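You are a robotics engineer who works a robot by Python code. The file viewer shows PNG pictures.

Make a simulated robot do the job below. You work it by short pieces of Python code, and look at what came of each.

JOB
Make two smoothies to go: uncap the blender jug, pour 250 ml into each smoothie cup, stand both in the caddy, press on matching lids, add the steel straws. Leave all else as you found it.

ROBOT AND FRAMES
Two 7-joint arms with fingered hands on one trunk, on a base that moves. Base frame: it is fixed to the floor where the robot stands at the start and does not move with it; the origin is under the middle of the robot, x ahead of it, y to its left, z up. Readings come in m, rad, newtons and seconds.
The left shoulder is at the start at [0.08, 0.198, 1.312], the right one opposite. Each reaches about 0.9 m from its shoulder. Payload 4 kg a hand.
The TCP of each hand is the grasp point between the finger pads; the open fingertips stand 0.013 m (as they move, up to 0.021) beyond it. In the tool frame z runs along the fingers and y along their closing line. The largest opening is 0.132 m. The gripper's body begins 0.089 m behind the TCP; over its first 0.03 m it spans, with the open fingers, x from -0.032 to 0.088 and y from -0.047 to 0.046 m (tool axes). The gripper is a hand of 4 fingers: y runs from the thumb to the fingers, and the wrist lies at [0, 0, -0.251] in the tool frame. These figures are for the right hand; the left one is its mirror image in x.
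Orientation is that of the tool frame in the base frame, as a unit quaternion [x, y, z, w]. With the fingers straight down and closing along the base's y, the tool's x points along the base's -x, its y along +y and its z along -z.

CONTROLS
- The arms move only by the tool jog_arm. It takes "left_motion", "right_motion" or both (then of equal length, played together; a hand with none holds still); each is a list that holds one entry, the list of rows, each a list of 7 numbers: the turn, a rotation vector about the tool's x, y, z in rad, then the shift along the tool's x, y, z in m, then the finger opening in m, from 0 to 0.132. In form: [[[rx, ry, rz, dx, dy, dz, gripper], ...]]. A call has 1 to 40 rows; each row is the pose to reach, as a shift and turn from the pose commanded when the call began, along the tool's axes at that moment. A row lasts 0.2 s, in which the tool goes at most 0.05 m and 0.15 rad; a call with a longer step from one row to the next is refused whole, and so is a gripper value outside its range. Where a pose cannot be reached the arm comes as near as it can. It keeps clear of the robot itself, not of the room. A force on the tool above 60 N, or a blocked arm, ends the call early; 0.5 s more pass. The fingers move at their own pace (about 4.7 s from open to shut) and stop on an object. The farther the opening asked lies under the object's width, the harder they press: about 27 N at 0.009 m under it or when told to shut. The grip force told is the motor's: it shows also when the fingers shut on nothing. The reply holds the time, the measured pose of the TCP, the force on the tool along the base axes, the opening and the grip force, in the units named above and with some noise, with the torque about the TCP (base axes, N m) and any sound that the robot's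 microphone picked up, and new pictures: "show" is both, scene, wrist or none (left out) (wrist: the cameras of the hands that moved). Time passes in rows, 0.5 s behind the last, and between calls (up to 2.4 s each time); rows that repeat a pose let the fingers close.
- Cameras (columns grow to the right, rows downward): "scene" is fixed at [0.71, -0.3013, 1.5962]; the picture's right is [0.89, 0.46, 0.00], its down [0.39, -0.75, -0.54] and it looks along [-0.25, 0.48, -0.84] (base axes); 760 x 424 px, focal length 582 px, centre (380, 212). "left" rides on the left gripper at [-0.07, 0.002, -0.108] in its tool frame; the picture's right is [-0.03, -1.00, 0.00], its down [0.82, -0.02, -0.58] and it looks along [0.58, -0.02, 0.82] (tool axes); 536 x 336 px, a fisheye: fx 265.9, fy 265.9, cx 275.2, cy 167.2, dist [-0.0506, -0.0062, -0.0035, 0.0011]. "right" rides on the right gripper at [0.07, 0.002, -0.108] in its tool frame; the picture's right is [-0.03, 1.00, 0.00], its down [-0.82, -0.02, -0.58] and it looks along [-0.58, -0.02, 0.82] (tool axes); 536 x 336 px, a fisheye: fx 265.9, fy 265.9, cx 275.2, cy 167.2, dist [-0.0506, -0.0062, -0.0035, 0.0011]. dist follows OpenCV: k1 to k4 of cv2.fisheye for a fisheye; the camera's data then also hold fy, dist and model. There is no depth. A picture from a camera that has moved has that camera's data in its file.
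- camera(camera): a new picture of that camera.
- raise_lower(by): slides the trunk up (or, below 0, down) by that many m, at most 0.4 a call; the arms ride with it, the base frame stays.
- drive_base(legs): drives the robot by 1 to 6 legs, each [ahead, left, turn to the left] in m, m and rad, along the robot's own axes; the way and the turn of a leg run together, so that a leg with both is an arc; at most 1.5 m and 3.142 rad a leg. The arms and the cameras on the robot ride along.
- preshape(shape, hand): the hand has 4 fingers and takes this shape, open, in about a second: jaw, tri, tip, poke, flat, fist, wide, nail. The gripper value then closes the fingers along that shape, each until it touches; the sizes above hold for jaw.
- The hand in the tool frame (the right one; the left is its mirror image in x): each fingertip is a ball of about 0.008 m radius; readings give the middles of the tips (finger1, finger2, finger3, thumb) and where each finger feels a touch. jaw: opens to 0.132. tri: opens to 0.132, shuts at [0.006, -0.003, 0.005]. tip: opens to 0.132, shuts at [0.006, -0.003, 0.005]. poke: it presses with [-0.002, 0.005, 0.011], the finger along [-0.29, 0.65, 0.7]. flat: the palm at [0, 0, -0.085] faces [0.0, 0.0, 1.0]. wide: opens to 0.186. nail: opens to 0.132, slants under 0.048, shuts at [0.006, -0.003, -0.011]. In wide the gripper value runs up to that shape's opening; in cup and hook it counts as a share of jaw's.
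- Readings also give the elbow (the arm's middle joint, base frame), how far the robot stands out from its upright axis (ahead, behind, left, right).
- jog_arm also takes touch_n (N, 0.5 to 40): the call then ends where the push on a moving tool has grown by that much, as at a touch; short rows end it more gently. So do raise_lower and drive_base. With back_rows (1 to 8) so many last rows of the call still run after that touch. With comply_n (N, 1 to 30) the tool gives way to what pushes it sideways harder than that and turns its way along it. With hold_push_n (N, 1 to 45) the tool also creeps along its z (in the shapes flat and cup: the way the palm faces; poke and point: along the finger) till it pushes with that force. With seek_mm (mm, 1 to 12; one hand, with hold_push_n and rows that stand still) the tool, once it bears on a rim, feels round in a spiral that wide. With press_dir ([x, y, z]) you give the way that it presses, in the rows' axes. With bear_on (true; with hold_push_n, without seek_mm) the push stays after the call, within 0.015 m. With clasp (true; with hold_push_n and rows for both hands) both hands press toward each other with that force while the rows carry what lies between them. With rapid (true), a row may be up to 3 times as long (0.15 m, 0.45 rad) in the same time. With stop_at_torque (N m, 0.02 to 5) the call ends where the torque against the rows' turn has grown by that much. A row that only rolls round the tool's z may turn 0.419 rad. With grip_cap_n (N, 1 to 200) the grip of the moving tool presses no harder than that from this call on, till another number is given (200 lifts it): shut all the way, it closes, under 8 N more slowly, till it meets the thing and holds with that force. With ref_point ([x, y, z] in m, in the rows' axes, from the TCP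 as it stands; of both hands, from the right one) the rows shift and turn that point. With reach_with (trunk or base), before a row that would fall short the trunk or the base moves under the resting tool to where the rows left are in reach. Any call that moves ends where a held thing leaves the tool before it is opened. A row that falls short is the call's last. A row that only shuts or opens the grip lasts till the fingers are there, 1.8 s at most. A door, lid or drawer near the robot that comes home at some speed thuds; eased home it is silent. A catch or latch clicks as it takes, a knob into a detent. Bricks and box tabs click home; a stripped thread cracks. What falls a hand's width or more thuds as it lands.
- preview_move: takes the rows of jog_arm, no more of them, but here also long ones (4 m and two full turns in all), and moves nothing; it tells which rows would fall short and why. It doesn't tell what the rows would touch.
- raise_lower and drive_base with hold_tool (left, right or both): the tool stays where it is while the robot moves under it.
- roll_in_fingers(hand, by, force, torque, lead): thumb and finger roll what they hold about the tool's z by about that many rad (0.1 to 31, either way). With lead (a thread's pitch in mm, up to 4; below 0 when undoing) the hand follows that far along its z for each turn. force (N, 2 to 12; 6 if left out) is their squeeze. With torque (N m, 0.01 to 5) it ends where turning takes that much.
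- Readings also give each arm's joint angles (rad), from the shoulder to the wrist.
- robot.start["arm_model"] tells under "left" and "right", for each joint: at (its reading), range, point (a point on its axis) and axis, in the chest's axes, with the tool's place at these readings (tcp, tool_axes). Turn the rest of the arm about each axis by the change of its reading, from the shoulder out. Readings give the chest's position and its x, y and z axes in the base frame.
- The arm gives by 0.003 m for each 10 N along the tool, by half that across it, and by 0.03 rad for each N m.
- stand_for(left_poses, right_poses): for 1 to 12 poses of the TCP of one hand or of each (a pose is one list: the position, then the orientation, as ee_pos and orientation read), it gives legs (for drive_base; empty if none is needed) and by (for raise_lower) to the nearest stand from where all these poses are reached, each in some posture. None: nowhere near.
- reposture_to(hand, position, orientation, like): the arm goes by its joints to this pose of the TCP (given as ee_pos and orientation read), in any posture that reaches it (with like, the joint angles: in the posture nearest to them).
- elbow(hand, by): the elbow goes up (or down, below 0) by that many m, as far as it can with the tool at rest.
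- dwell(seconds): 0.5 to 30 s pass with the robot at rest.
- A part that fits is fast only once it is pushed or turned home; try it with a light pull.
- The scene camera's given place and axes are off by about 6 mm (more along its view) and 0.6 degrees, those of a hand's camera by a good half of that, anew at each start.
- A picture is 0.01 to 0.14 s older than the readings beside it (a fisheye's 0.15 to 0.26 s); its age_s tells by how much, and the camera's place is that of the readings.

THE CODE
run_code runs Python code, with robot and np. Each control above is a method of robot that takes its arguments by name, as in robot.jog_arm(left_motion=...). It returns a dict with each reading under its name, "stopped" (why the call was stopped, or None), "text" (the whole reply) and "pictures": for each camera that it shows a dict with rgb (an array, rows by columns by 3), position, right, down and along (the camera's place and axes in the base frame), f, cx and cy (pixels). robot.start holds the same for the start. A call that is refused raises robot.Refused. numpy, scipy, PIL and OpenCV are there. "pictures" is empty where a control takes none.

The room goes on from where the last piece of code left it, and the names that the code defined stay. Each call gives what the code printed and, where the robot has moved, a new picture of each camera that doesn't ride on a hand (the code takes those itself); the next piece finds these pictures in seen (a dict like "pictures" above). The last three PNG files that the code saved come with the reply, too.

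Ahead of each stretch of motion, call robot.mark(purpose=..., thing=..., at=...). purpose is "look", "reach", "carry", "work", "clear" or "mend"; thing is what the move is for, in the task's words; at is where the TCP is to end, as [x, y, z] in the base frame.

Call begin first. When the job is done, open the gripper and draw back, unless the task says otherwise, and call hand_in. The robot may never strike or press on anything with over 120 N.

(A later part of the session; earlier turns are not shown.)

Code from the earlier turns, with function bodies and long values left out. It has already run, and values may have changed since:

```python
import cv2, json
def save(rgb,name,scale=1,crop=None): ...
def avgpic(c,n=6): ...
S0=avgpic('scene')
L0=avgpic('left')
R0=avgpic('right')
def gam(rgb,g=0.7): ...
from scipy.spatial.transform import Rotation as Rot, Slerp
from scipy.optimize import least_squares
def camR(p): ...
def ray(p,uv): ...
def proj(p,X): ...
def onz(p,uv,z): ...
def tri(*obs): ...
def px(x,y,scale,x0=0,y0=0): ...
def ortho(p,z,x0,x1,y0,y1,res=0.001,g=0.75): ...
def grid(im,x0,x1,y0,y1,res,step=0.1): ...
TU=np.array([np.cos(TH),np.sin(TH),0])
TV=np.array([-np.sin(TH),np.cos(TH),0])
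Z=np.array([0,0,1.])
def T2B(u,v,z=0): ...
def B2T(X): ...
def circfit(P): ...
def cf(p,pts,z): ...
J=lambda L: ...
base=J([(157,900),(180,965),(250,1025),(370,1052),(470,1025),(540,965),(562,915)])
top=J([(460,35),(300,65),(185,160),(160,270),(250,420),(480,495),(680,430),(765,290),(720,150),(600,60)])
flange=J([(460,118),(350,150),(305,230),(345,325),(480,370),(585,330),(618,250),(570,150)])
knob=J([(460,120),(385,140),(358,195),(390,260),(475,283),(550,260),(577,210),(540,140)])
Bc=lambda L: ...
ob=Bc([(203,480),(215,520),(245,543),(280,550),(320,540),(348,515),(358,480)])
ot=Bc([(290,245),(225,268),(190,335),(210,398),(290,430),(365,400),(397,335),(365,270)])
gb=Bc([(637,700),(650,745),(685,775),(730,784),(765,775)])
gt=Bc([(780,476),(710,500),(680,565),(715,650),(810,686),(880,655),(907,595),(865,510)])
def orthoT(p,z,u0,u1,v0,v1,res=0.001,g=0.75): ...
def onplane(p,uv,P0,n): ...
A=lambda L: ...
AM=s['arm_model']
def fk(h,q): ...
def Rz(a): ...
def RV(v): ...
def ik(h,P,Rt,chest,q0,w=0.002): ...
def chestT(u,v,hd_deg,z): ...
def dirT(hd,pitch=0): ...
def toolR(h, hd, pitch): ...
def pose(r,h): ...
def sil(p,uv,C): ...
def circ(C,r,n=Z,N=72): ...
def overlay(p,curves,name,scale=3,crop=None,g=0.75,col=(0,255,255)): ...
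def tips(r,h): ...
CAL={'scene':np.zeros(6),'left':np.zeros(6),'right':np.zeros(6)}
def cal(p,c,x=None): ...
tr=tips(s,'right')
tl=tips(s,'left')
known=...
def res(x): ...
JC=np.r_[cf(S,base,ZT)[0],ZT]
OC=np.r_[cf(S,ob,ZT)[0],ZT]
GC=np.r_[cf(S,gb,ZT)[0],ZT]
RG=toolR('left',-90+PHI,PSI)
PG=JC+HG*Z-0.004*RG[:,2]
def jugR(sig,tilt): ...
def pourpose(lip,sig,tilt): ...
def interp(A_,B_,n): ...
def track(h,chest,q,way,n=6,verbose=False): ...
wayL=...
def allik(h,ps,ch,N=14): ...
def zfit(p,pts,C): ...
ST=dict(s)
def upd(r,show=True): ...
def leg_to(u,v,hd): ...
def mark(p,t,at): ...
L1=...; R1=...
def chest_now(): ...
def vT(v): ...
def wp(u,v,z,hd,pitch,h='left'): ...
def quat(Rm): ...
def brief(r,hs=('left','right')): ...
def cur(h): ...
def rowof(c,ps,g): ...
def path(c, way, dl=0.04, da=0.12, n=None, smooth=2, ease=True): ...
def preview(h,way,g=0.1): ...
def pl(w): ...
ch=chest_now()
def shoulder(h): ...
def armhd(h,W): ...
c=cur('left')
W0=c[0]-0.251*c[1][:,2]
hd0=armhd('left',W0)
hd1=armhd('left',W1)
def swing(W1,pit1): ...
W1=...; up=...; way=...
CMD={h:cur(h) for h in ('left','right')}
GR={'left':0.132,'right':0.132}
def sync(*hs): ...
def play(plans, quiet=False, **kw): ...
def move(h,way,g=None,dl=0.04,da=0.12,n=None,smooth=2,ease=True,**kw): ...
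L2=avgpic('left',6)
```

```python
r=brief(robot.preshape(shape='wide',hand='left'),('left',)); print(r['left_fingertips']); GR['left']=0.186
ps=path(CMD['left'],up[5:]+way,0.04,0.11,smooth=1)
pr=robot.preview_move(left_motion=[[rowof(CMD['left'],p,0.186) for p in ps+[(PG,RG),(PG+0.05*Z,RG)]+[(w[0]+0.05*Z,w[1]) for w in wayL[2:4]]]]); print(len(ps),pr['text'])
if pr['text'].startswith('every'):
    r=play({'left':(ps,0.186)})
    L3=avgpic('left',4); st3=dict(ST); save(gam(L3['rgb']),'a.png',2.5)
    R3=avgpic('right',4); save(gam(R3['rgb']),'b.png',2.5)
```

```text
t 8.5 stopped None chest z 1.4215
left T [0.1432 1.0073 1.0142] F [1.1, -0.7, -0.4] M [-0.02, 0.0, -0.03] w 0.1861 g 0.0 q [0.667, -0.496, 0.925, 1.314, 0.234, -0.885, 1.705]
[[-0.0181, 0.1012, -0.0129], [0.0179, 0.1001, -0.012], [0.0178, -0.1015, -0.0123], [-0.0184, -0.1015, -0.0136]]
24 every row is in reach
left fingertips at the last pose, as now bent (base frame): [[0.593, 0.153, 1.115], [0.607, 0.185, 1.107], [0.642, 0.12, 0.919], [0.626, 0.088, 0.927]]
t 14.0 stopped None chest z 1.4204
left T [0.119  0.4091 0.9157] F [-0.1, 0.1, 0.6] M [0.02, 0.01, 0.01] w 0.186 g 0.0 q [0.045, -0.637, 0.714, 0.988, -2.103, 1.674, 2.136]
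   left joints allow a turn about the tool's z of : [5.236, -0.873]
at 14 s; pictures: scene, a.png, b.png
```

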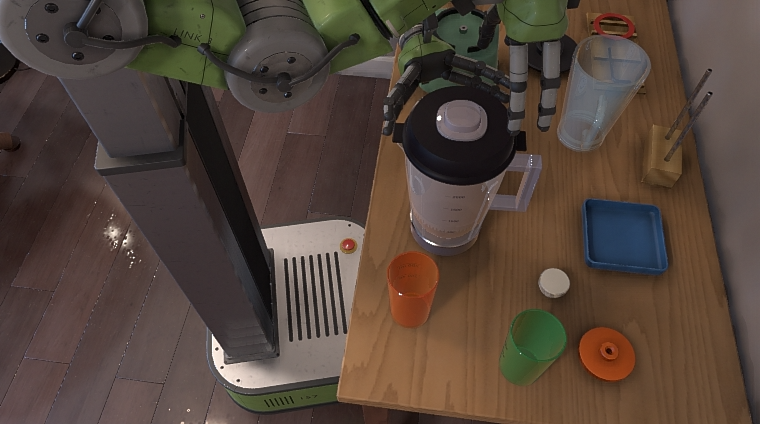

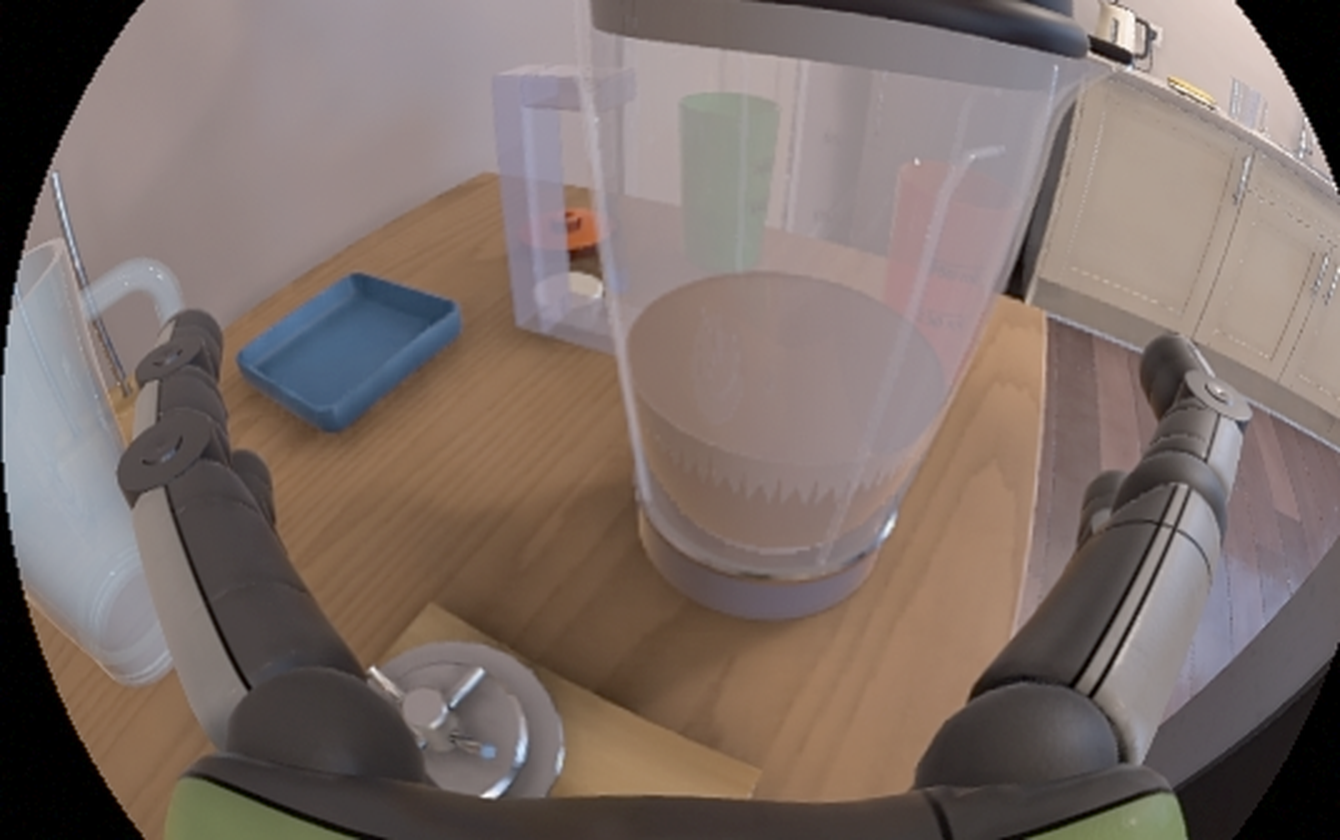

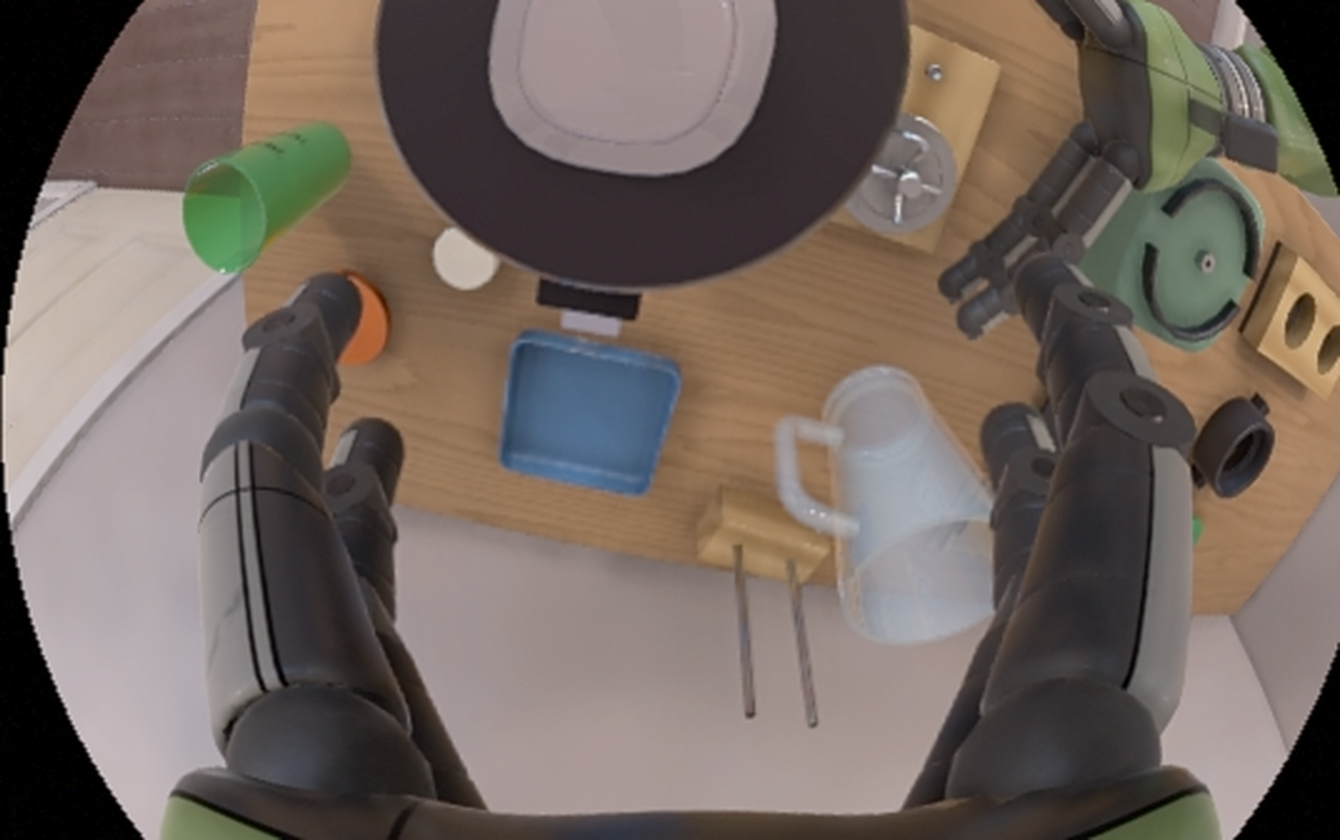

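```python
V={'S0':('scene',S0),'L0':('left',L0),'L1':('left',L1),'L2':('left',L2),'L3':('left',L3),'R0':('right',R0),'R1':('right',R1),'R3':('right',R3)}
r0=lambda x,y:px(x,y,4,270,80)
OBS={'c_nr':{'S0':px(675,792,2),'R0':r0(38,408),'L3':px(1047,312,2.5)},
'c_fr':{'R0':r0(295,937),'L3':px(487,172,2.5)},
'c_nl':{'L0':px(122,962,5),'L1':px(127,22,2)},
'hub':{'S0':A([(373,110)])[0],'L1':px(959,99,2),'R1':px(967,211,2)},
'blade':{'R1':px(728,148,2),'L1':px(1026,131,2),'L3':px(424,706,2.5)},
'screw':{'R1':px(747,57,2),'L1':px(996,188,2),'R0':r0(987,301)},
'blk':{'R1':px(728,20,2),'L3':px(760,770,2.5),'R0':r0(932,277)},
'strawL':{'S0':A([(1359,281)])[0],'R3':px(813,724,2.5)},
'strawR':{'S0':A([(1360,374)])[0],'R3':px(750,714,2.5),'L3':px(55,174,2.5)},
'strawLb':{'S0':A([(1189,551)])[0],'R3':px(791,562,2.5)},
'strawRb':{'S0':A([(1186,638)])[0],'R3':px(737,547,2.5)},
'cad1':{'L0':px(368,167,5),'L2':px(1097,838,3)},
'cad3':{'L0':px(187,753,5),'L2':px(589,605,3)},
'cad4':{'L0':px(75,515,5),'L2':px(777,465,3)},
'cad2':{'L0':px(507,508,5),'L1':px(655,23,2)},
'olid':{'S0':Bc([(1076,642)])[0],'L3':px(572,212,2.5)},
'wcap':{'S0':Bc([(860,366)])[0],'R3':px(465,259,2.5),'L3':px(568,287,2.5)},
}
tipL=[px(213,119,3,60,80),px(257,290,3,60,80),px(1015,305,3,60,80),px(1066,140,3,60,80)]
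t3=tips(st3,'left')
KNOWN=[('S0',X,uv,1.0) for X,uv in known]+[('L0',X,uv,1.5) for X,uv in zip(tl,tipL)]+[('R3',t3[0],px(954,282,2.5),1.5),('R3',t3[1],px(971,322,2.5),1.5)]
def bundle(verbose=True):
    names=list(OBS); X0=np.array([tri(*[(V[k][1],uv) for k,uv in OBS[n].items()])[0] for n in names])
    def res(x):
        C={'scene':x[:6],'left':x[6:12],'right':x[12:18]}; W={k:cal(p,c,C[c]) for k,(c,p) in V.items()}; X=x[19:].reshape(-1,3); r=[]
        for n,Xi in zip(names,X):
            for k,uv in OBS[n].items(): r+=list((proj(W[k],Xi)[0]-uv)/0.8)
            if n.startswith('c_'): r.append((Xi[2]-x[18])/0.001)
        for k,Xk,uv,sg in KNOWN: r+=list((proj(W[k],Xk)[0]-uv)/sg)
        return np.r_[r,x[:3]/0.008,x[3:6]/[0.005,0.005,0.008],x[6:9]/0.005,x[9:12]/0.003,x[12:15]/0.005,x[15:18]/0.003]
    o=least_squares(res,np.r_[np.zeros(18),0.755,X0.ravel()],loss='soft_l1')
    CAL.update(scene=o.x[:6],left=o.x[6:12],right=o.x[12:18]); X=dict(zip(names,o.x[19:].reshape(-1,3)))
    print(CAL,'table',o.x[18],'rms',np.sqrt(np.mean(o.fun**2)))
    if verbose:
        for n in names: print(n,B2T(X[n]),[round(float(np.linalg.norm(proj(cal(V[k][1],V[k][0]),X[n])[0]-uv)),1) for k,uv in OBS[n].items()])
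    return X
PT=bundle()
cv_=lambda k:cal(V[k][1],V[k][0])
overlay(cv_('R0'),[circ(t,0.008,t-R0['position'],40) for t in tr],'c.png',3,(60,80,480,240),0.5)
cv=[circ(JC,0.058),circ(JC+0.226*Z,0.078),circ(JC+0.26*Z,0.066),circ(JC+0.278*Z,0.024),circ(JC+0.09*Z,0.063),circ(OC,0.029),circ(OC+0.125*Z,0.036),circ(GC,0.029),circ(GC+0.125*Z,0.036)]
overlay(cv_('L3'),cv,'a.png',4,(180,0,480,270)); overlay(cv_('R3'),cv,'b.png',4,(60,0,400,160))
```

```text
{'scene': array([ 0.0058, -0.0046,  0.0169,  0.0003,  0.0042, -0.0018]), 'left': array([-0.0017,  0.0007, -0.0003,  0.0007,  0.0002, -0.    ]), 'right': array([ 0.003 ,  0.0009,  0.0029, -0.0012,  0.0008,  0.0023])} table 0.7570606177051671 rms 2.1527484506773793
c_nr [-0.0078 -0.001   0.7571] [0.6, 0.9, 1.6]
c_fr [ 0.5615 -0.0065  0.7571] [0.4, 0.3]
c_nl [0.0079 1.3932 0.757 ] [0.2, 0.1]
hub [0.1309 0.6661 0.8728] [0.2, 0.0, 0.2]
blade [0.1829 0.4672 0.8001] [2.6, 3.0, 1.0]
screw [0.1028 0.4669 0.7804] [0.3, 0.2, 0.5]
blk [0.0802 0.4237 0.7722] [13.5, 0.7, 1.4]
strawL [0.5021 0.4951 0.9641] [0.1, 0.1]
strawR [0.494  0.446  0.9635] [0.1, 0.3, 0.1]
strawLb [0.5002 0.4947 0.8068] [0.1, 0.1]
strawRb [0.4912 0.4441 0.8081] [0.1, 0.2]
cad1 [0.1743 0.8841 0.7959] [0.3, 0.2]
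cad3 [0.0677 1.1067 0.7966] [0.5, 0.4]
cad4 [0.1763 1.1059 0.7949] [1.1, 0.5]
cad2 [0.0662 0.8857 0.7989] [0.5, 0.7]
olid [0.3718 0.1013 0.7832] [0.5, 1.1]
wcap [0.3008 0.2035 0.7836] [0.2, 0.4, 0.3]
at 14 s; pictures: c.png, a.png, b.png
```

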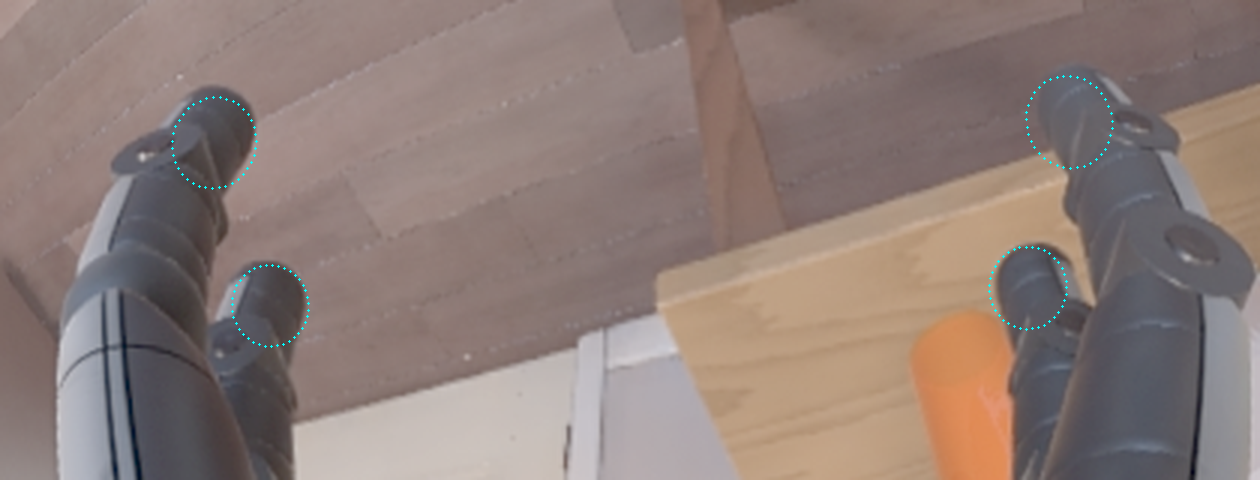

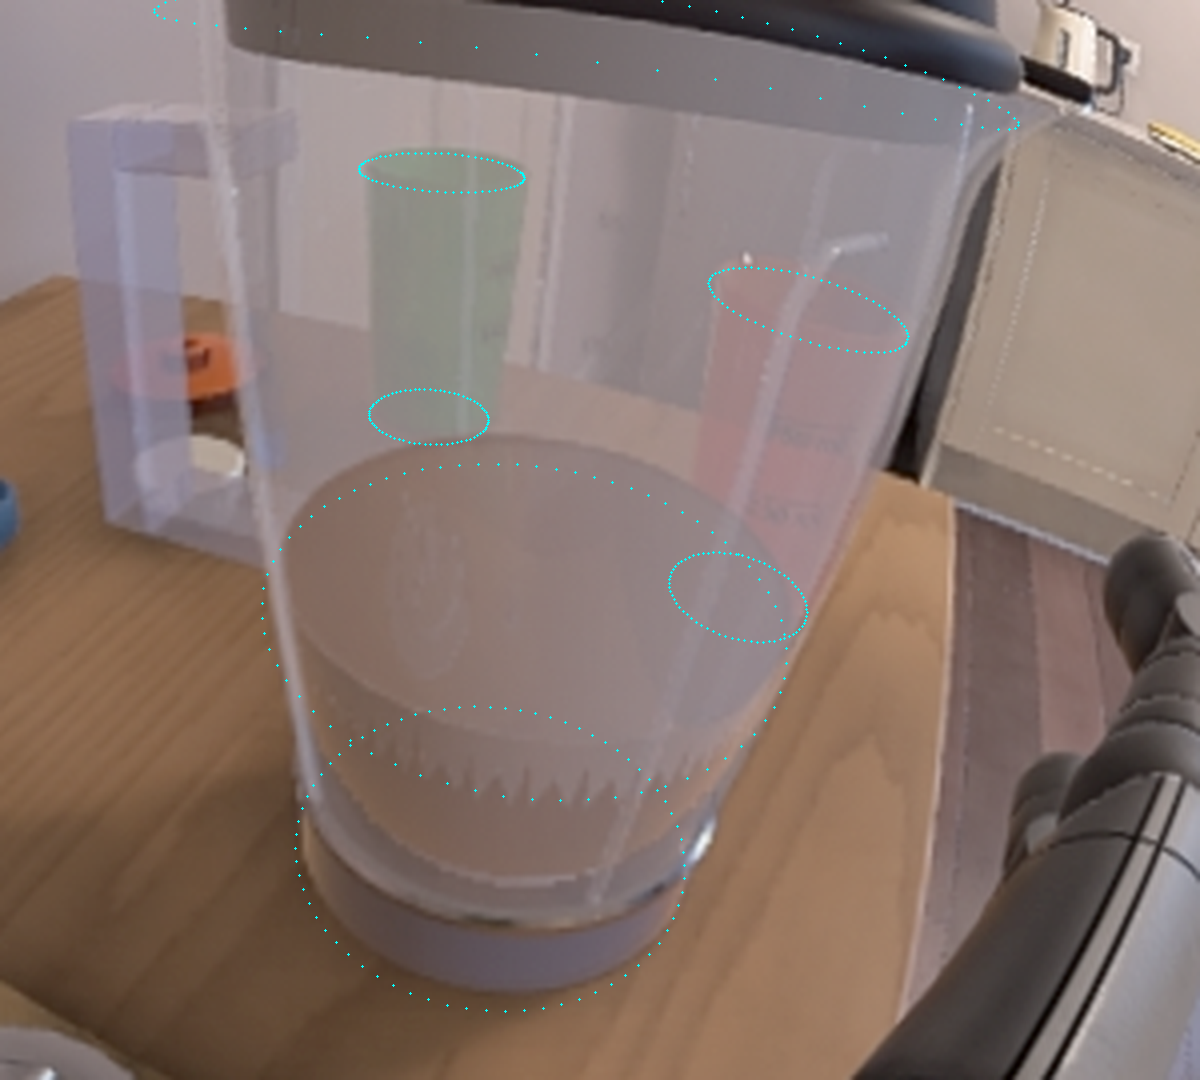

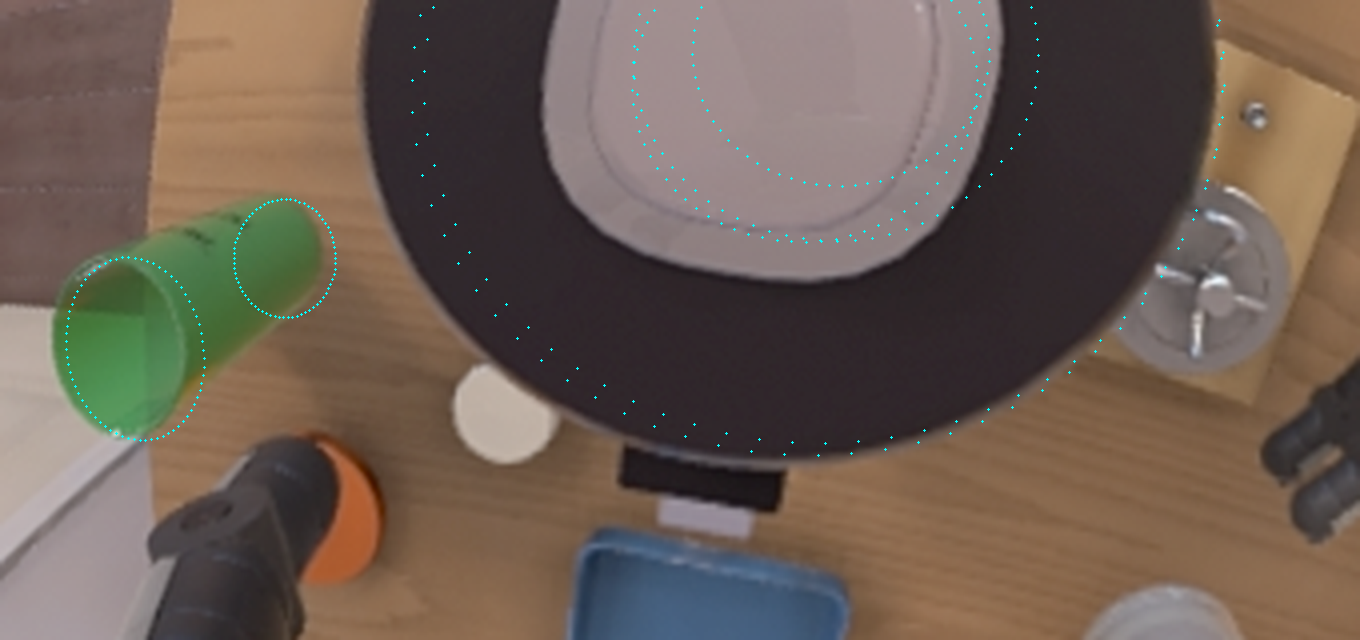

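```python
del OBS['blk']['R1']; del OBS['blade']['L1']
tipR=[px(1076,113,3,60,80),px(1031,285,3,60,80),px(269,302,3,60,80),px(215,134,3,60,80)]
KNOWN+=[('R0',X,uv,1.2) for X,uv in zip(tr,tipR)]
PT=bundle()
S=cv_('S0')
def circ3(obs,z0,fix=None):
    # horizontal circle from rim pixels in several views
    def f(x):
        z=x[2] if fix is None else fix
        return np.concatenate([[np.linalg.norm(onz(p,q,z)[:2]-x[:2])-x[3] for q in pts] for p,pts in obs])
    c,r_,_=cf(*obs[0],z0); o=least_squares(f,np.r_[c,z0,r_]); X=o.x[:3].copy()
    if fix is not None: X[2]=fix
    return X,o.x[3],np.std(o.fun)
l3=lambda L:[px(x,y,4,180,0) for x,y in L]; r3=lambda L:[px(x,y,4,60,0) for x,y in L]
baseL=l3([(310,880),(345,935),(410,975),(500,993),(590,978),(650,940),(680,895)])
topR=r3([(366,60),(385,200),(470,340),(620,435),(800,457),(980,410),(1110,325),(1195,185),(1215,60)])
knobR=r3([(597,20),(592,120),(630,185),(780,232),(880,200),(925,130),(938,30)])
flR=r3([(555,20),(543,110),(590,215),(780,283),(920,245),(985,150),(1003,30)])
gtR=r3([(110,256),(68,280),(53,335),(75,405),(120,437),(165,410),(186,345),(160,275)])
for n,o,z in [('base',[(S,base),(cv_('L3'),baseL)],0.757),('top',[(S,top),(cv_('R3'),topR)],1.02),('knob',[(S,knob),(cv_('R3'),knobR)],1.035),('flange',[(S,flange),(cv_('R3'),flR)],1.025),('green rim',[(S,gt),(cv_('R3'),gtR)],0.88)]:
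    X,r_,e=circ3(o,z); print(n,B2T(X),r_,e)
print('spout tip',B2T(tri((S,J([(72,380)])[0]),(cv_('L3'),l3([(1072,108)])[0]))[0]))
print('handle',B2T(tri((S,J([(935,452)])[0]),(cv_('L3'),l3([(68,122)])[0]),(cv_('R3'),r3([(750,540)])[0]))[0]),B2T(tri((S,J([(941,530)])[0]),(cv_('R3'),r3([(658,524)])[0]))[0]))
for z in [0.757,0.76]:
    a=np.r_[cf(S,ob,z)[0],z]; b=np.r_[cf(S,gb,z)[0],z]; print(B2T(a),B2T(b),zfit(S,ot,a),zfit(S,gt,b))
```

```text
{'scene': array([ 0.0048, -0.0038,  0.0164,  0.0001,  0.0033, -0.0027]), 'left': array([ 0.0016, -0.0012, -0.0034,  0.0011,  0.0002,  0.0005]), 'right': array([ 0.0025,  0.0025,  0.0029, -0.0018,  0.0017,  0.0034])} table 0.7579236120806584 rms 1.4313489563326085
c_nr [-0.007  -0.0014  0.758 ] [0.6, 0.8, 1.0]
c_fr [ 0.5636 -0.0066  0.7579] [0.2, 0.2]
c_nl [0.0078 1.3947 0.7579] [0.4, 0.2]
hub [0.1318 0.6676 0.8719] [0.3, 0.0, 0.3]
blade [0.1799 0.4666 0.8063] [0.4, 0.2]
screw [0.1046 0.4678 0.7789] [0.3, 0.2, 0.5]
blk [0.0803 0.4213 0.7705] [0.2, 0.5]
strawL [0.5028 0.4953 0.9646] [0.0, 0.0]
strawR [0.4952 0.4467 0.9635] [0.2, 0.3, 0.2]
strawLb [0.5013 0.4951 0.807 ] [0.0, 0.0]
strawRb [0.4923 0.4446 0.8082] [0.1, 0.2]
cad1 [0.1753 0.8854 0.7956] [0.1, 0.1]
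cad3 [0.0681 1.1073 0.797 ] [0.4, 0.2]
cad4 [0.1766 1.1067 0.7958] [1.0, 0.5]
cad2 [0.0667 0.8868 0.798 ] [0.6, 0.9]
olid [0.3726 0.101  0.7842] [0.5, 0.8]
wcap [0.3017 0.2037 0.7843] [0.3, 0.2, 0.2]
base [0.1281 0.3018 0.758 ] 0.05736104456618018 0.000914751658671502
top [0.1296 0.3007 1.019 ] 0.06672399183531076 0.000901617424056033
knob [0.129  0.3001 1.0362] 0.024029889513199537 0.0004943395795484431
flange [0.1293 0.3005 1.023 ] 0.03522107035126705 0.0009505674797662441
green rim [0.2505 0.0719 0.8853] 0.035242566426644 0.0007517338190391556
spout tip [0.0415 0.2847 0.9855]
handle [0.2476 0.3141 0.9497] [0.2485 0.2909 0.9493]
[0.0835 0.1441 0.757 ] [0.2501 0.0722 0.757 ] (np.float64(0.8780000000000001), np.float64(0.0007104099772494754), np.float64(0.03559071264522929)) (np.float64(0.8850000000000001), np.float64(0.0004938351025998235), np.float64(0.03545738912722119))
[0.0836 0.1428 0.76  ] [0.2495 0.0712 0.76  ] (np.float64(0.8800000000000001), np.float64(0.0006855108979112525), np.float64(0.03549166439754702)) (np.float64(0.8880000000000001), np.float64(0.0005081081673785724), np.float64(0.03530791739168909))
at 14 s; pictures: none, as the robot has not moved
```

```python
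ZT=0.758
JC=T2B(0.129,0.301,ZT); OC=T2B(0.0835,0.143,ZT); GC=T2B(0.2502,0.0719,ZT)
PHI=17; PSI=6; HG=0.118
RG=toolR('left',-90+PHI,PSI); PG=JC+HG*Z-0.001*RG[:,2]
Rk=toolR('right',180,90); PK=T2B(0.1292,0.3003,1.058)
print('wrist',B2T(PG-0.251*RG[:,2]))
psL=path(CMD['left'],[(PG-0.055*RG[:,2]+0.008*Z,RG),(PG,RG)],0.018,0.06)
psR=path(CMD['right'],[(PK,Rk)],n=len(psL))
gL=np.linspace(0.186,0.17,len(psL)); gR_=np.linspace(0.125,0.075,len(psL))
pr=robot.preview_move(left_motion=[[rowof(CMD['left'],p,g) for p,g in zip(psL,gL)]],right_motion=[[rowof(CMD['right'],p,g) for p,g in zip(psR,gR_)]]); print(pr['text'])
r=robot.dwell(seconds=0.5) if False else None
if pr['text'].startswith('every'):
    mark('reach','blender jug',PG)
    r=play({'left':(psL,gL),'right':(psR,gR_)})
    print(r['left_fingertips'])
    L4=avgpic('left',4); R4=avgpic('right',4); st4=dict(ST); save(gam(L4['rgb']),'a.png',2.5); save(gam(R4['rgb']),'b.png',2.5)
```

```text
wrist [0.0557 0.5407 0.9023]
every row is in reach
left fingertips at the last pose, as now bent (base frame): [[0.64, 0.268, 0.897], [0.638, 0.271, 0.861], [0.475, 0.149, 0.86], [0.478, 0.147, 0.896]]
right fingertips at the last pose, as now bent (base frame): [[0.524, 0.259, 1.053], [0.557, 0.272, 1.053], [0.609, 0.133, 1.052], [0.575, 0.12, 1.052]]
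t 16.2 stopped None chest z 1.4204
left T [0.1268 0.2997 0.8755] F [0.6, -0.9, -0.7] M [0.0, 0.01, 0.03] w 0.1701 g 0.0 q [-0.415, -0.386, 0.581, 0.763, -1.777, 1.351, 2.135]
right T [0.1284 0.2975 1.0568] F [0.3, 1.2, -0.1] M [-0.01, -0.03, -0.04] w 0.0782 g 0.0 q [-0.211, -1.098, 1.426, 1.728, 1.883, 2.822, 0.787]
   left joints allow a turn about the tool's z of : [5.236, -1.047]
   right joints allow a turn about the tool's z of : [2.094, -3.84]
[[-0.018, 0.0937, -0.0073], [0.0179, 0.0928, -0.0072], [0.0184, -0.0929, -0.0067], [-0.0175, -0.0923, -0.0067]]
at 16 s; pictures: scene, a.png, b.png
```

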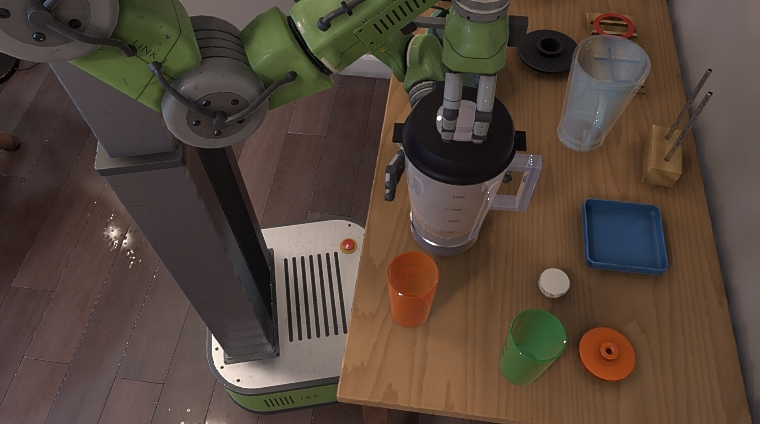

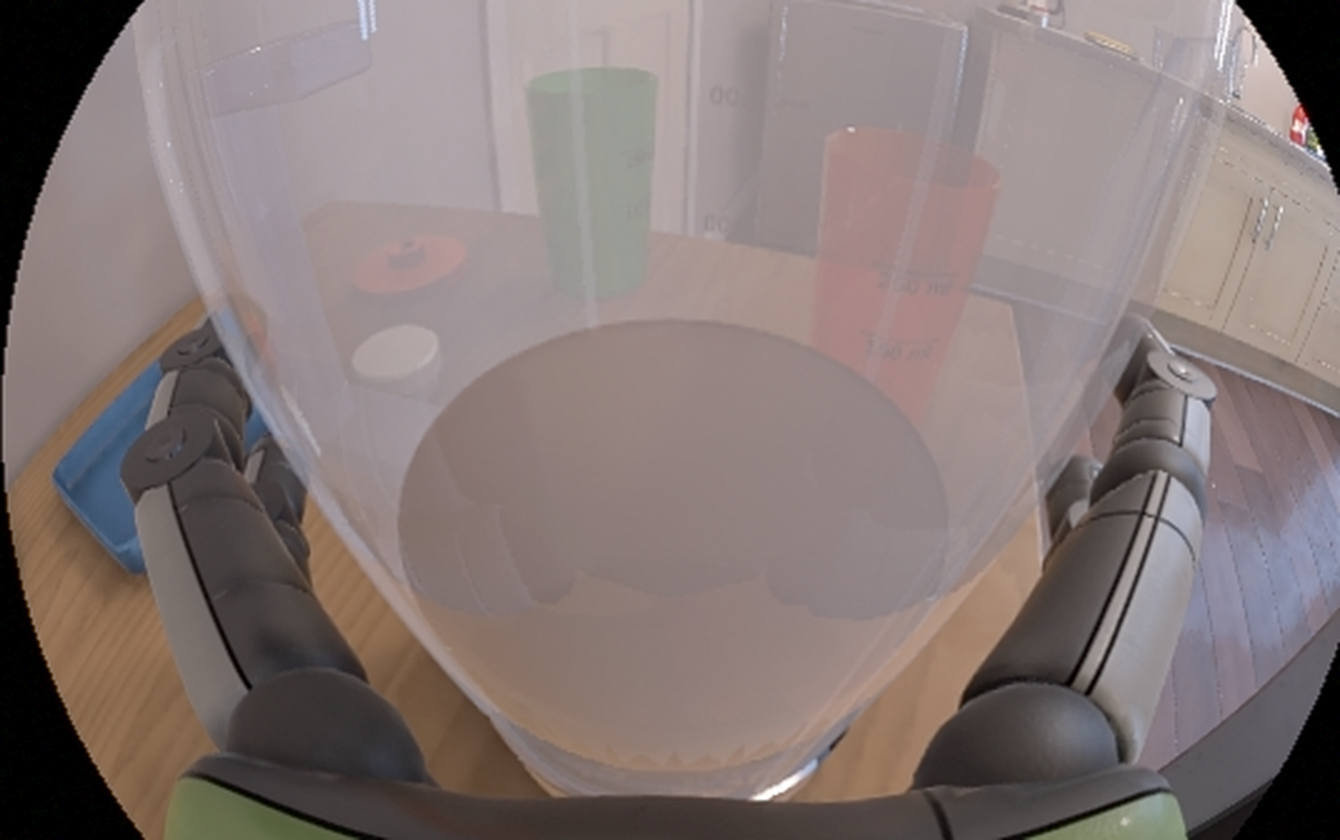

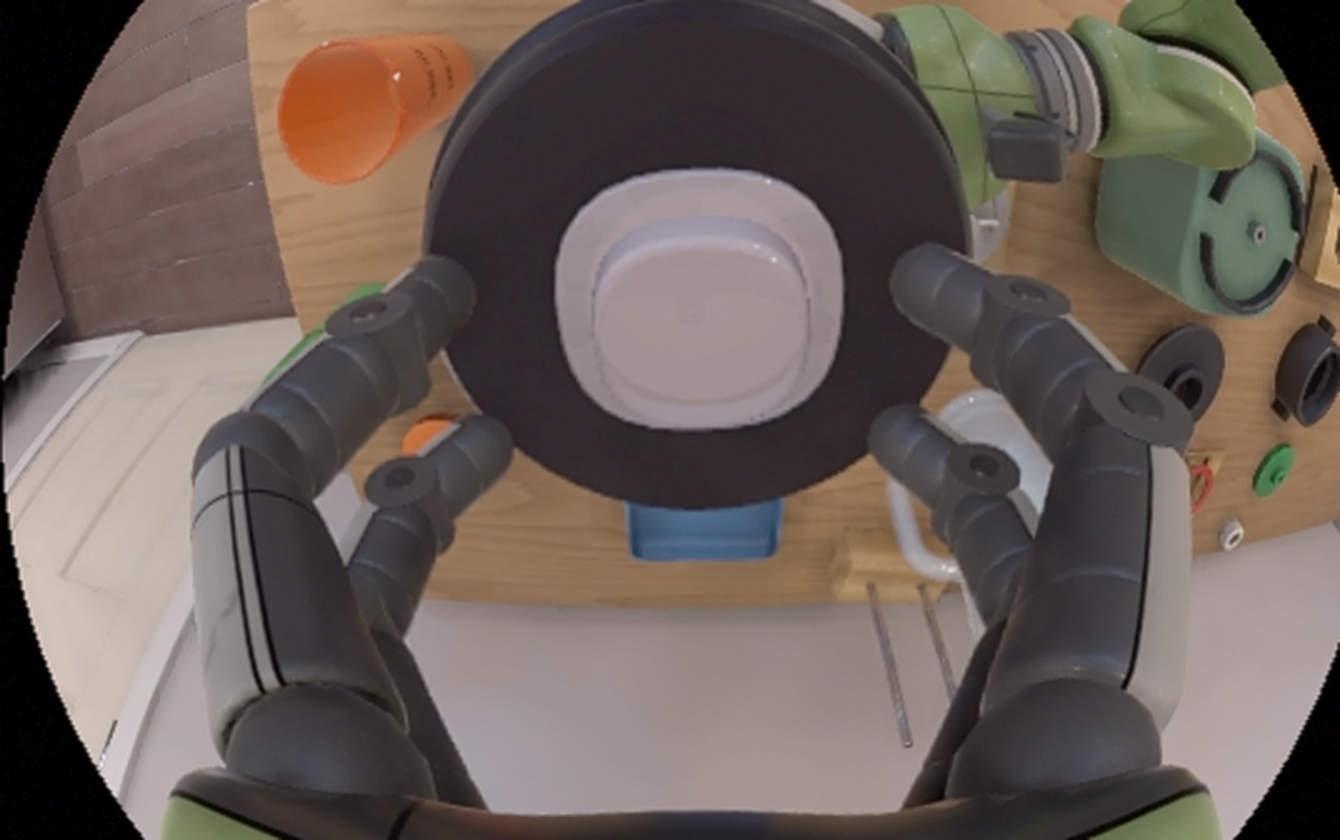

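```python
r4=lambda L:[px(x,y,2.5) for x,y in L]
kn4=r4([(700,243),(630,262),(596,315),(615,375),(700,404),(780,378),(806,315),(775,260)])
X,r_,e=circ3([(S,knob),(cv_('R3'),knobR),(cal(R4,'right'),kn4)],1.035); print('knob',B2T(X),r_,e); KN=X
mark('reach','blender jug',PG)
r=play({'left':([(PG+0.002*RG[:,2]+0.0015*TU,RG)]*2,[0.145,0.115])})
print(r['text'])
L5=avgpic('left',4); save(gam(L5['rgb']),'a.png',2.5)
```

```text
knob [0.129  0.3007 1.035 ] 0.02325335903035687 0.0015447560727085237
t 18.1 stopped None chest z 1.4204
left T [0.1302 0.2981 0.8778] F [1.2, 3.1, -0.2] M [-0.03, 0.06, -0.03] w 0.1229 g 24.8 q [-0.422, -0.377, 0.581, 0.757, -1.77, 1.346, 2.138]
   left_touch : [[-0.019, 0.0639, -0.0046], [0.0185, 0.0596, 0.0004], [0.018, -0.0648, 0.0042], [-0.0194, -0.0671, -0.0225]]
   left joints allow a turn about the tool's z of : [5.236, -1.047]
t: 18.1
left_ee_pos: [0.5688, 0.1977, 0.8778]
left_orientation: [0.33, 0.666, -0.297, 0.599]
left_ft_force: [1.2, 3.1, -0.2]
left_wrist_torque: [-0.03, 0.06, -0.03]
left_width: 0.1229
left_gripper_force: 24.8
left_shape: wide
left_fingertips: [[-0.0179, 0.0687, 0.0062], [0.0181, 0.0652, 0.0074], [0.0186, -0.0703, 0.0045], [-0.0176, -0.0754, 0.0037]]
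left_touch: [[-0.019, 0.0639, -0.0046], [0.0185, 0.0596, 0.0004], [0.018, -0.0648, 0.0042], [-0.0194, -0.0671, -0.0225]]
left_joint angles: [-0.422, -0.377, 0.581, 0.757, -1.77, 1.346, 2.138]
left_elbow: [0.1911, 0.3501, 1.1126]
right_ee_pos: [0.5675, 0.1969, 1.0567]
right_orientation: [-0.177, 0.984, 0.001, 0.002]
right_ft_force: [-0.4, -0.1, -1.0]
right_wrist_torque: [0.02, -0.01, 0.02]
right_width: 0.0746
right_gripper_force: 0.1
right_shape: jaw
right_fingertips: [[0.0181, 0.0448, 0.0052], [-0.0184, 0.0447, 0.0047], [-0.0181, -0.0456, 0.0046], [0.0172, -0.0462, 0.0056]]
right_joint angles: [-0.211, -1.098, 1.428, 1.726, 1.883, 2.822, 0.787]
right_elbow: [0.3733, -0.0173, 1.196]
left joints allow a turn about the tool's z of: [5.236, -1.047]
trunk travel left (down, up): [-0.834, 0.006]
robot x, y, heading: [0.2361, 0.1428, 0.617]
stands out: [0.385, 0.275, 0.295, 0.292]
chest position: [0.2343, 0.1432, 1.4204]
chest axes: [[0.8146, 0.58, -0.001], [-0.58, 0.8146, 0.0], [0.0008, 0.0006, 1.0]]
at 18 s; pictures: scene, a.png
```

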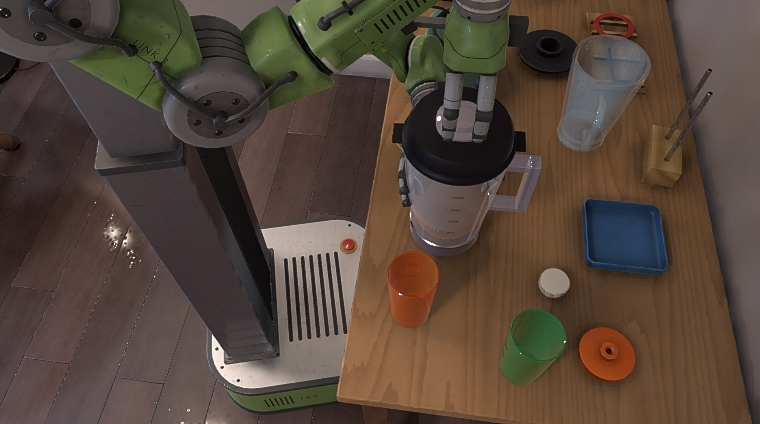

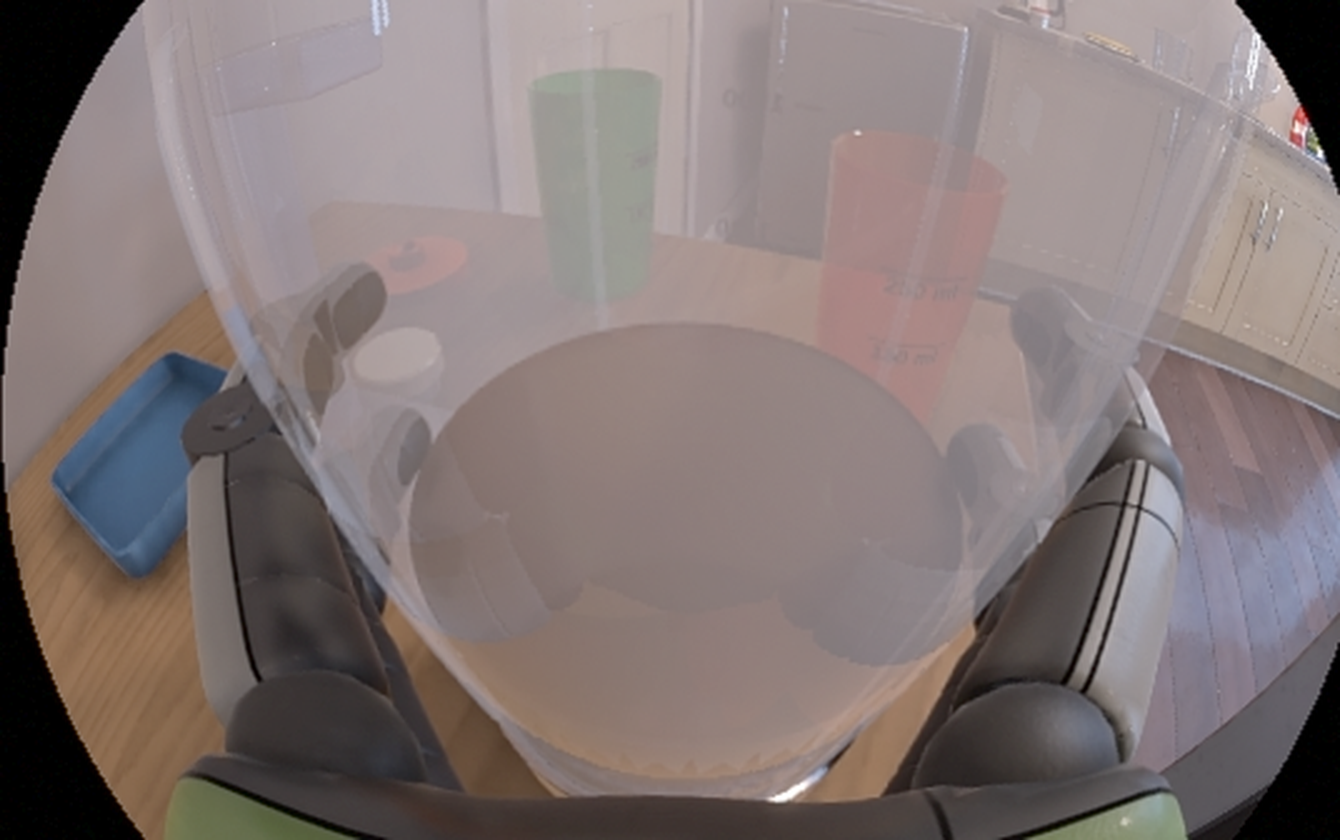

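```python
R5=avgpic('right',4)
def shift(a,b,box):
    x0,y0,x1,y1=box; f=lambda p:cv2.GaussianBlur(cv2.cvtColor(p['rgb'],cv2.COLOR_RGB2GRAY).astype(np.float32),(0,0),0.8)
    M=np.array([[1,0,x0],[0,1,y0]],np.float32)
    cc,M=cv2.findTransformECC(f(a)[y0:y1,x0:x1],f(b),M,cv2.MOTION_TRANSLATION,(3,100,1e-5),None,1)
    return np.array([M[0,2]-x0,M[1,2]-y0]),cc
d,cc=shift(R4,R5,(215,60,345,180)); print(d,cc)
k0=proj(cal(R4,'right'),KN)[0]; KN2=onz(cal(R5,'right'),k0+d,KN[2]); print(B2T(KN2))
err=cur('right')[0]-CMD['right'][0]; print('err',vT(err)); err[2]=0
tgt=np.r_[KN2[:2],1.029]-err*0.7
mark('reach','blender jug lid',np.r_[KN2[:2],1.034])
ps=[(np.r_[tgt[:2],z],Rk) for z in (1.053,1.047,1.042,1.038,1.035,1.033,1.031,1.029)]
r=play({'right':(ps,[0.068]+[0.06]*7),'left':([CMD['left']],0.10)},touch_n=3)
print(r['right_fingertips'])
R6=avgpic('right',4); save(gam(R6['rgb']),'a.png',2.5)
```

```text
[-2.4943 -1.4468] 0.9983872914062674
[0.1284 0.2996 1.035 ]
err [-0.001 -0.002 -0.001]
t 19.9 stopped stopped in row 6 (right hand): the force on the tool changed by as much as was asked; the commanded pose now lies on the row's line, as far along as the tool got chest z 1.4204
right T [0.1282 0.2978 1.0371] F [0.0, 0.5, -1.1] M [-0.01, 0.01, -0.03] w 0.0594 g 0.0 q [-0.218, -1.016, 1.29, 1.77, 1.923, 2.779, 0.833]
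left T [0.1302 0.2981 0.8778] F [1.7, 1.1, 1.0] M [-0.08, 0.07, 0.0] w 0.1228 g 27.2 q [-0.422, -0.377, 0.581, 0.757, -1.772, 1.346, 2.138]
   left_touch : [[-0.0185, 0.0636, -0.0048], [0.018, 0.0604, -0.0005], [0.0181, -0.065, 0.0049], [-0.0189, -0.0667, -0.0221]]
   left joints allow a turn about the tool's z of : [5.236, -1.047]
   right joints allow a turn about the tool's z of : [2.094, -4.014]
   stopped in row 6 (right hand) : the force on the tool changed by as much as was asked; the commanded pose now lies on the row's line, as far along as the tool got
[[0.0176, 0.0376, 0.0051], [-0.0179, 0.038, 0.0056], [-0.0181, -0.0384, 0.0044], [0.0176, -0.0365, 0.0053]]
at 20 s; pictures: scene, a.png
```

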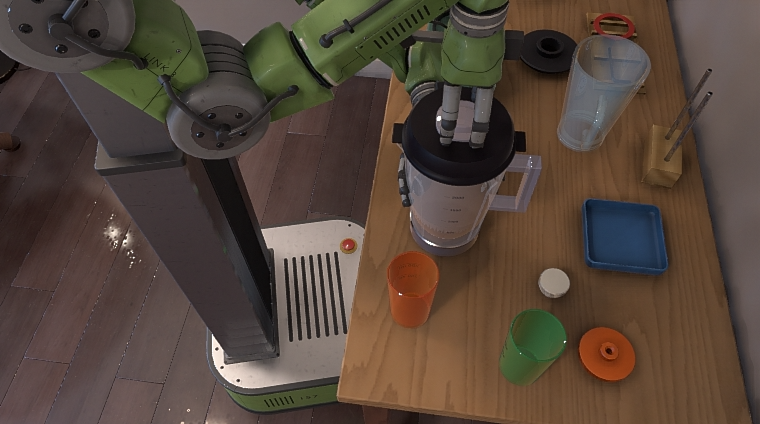

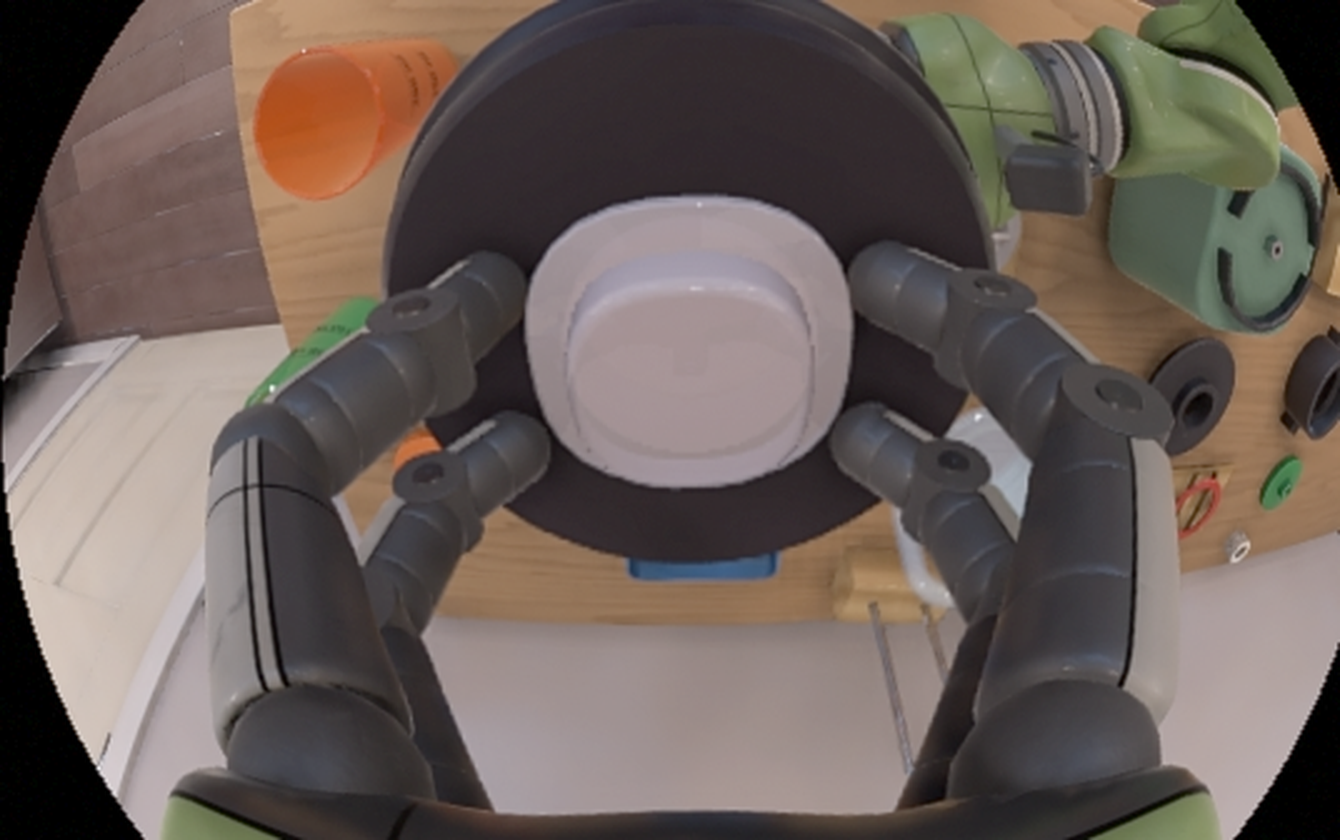

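```python
CMD['left']=(PG+0.002*RG[:,2]+0.0015*TU,RG)
c=CMD['right']; p=(c[0]-0.001*Z+0.0008*TV,c[1])
r=play({'right':([p,p],[0.05,0.015])})
print(r['right_fingertips']); print(r['left_ft_force'])
R6=avgpic('right',2); save(gam(R6['rgb']),'a.png',2.5)
```

```text
t 21.0 stopped None chest z 1.4205
right T [0.1269 0.2994 1.0374] F [0.4, 0.8, 7.2] M [-0.08, -0.02, 0.0] w 0.0474 g 9.0 q [-0.225, -1.014, 1.292, 1.768, 1.918, 2.78, 0.836]
   left_touch : [[-0.019, 0.0642, -0.0051], [0.0181, 0.0598, 0.0006], [0.0183, -0.0653, 0.0041], [-0.0192, -0.0666, -0.0222]]
   right_touch : [[0.015, 0.0291, 0.013], [-0.0156, 0.0281, 0.0123], [-0.0147, -0.0303, 0.0123], [0.0157, -0.0303, 0.0127]]
   right joints allow a turn about the tool's z of : [2.094, -4.014]
[[0.018, 0.0298, 0.0039], [-0.0178, 0.0302, 0.0048], [-0.0175, -0.0318, 0.0052], [0.019, -0.03, 0.0046]]
[2.1, 1.4, 1.9]
at 21 s; pictures: scene, a.png
```

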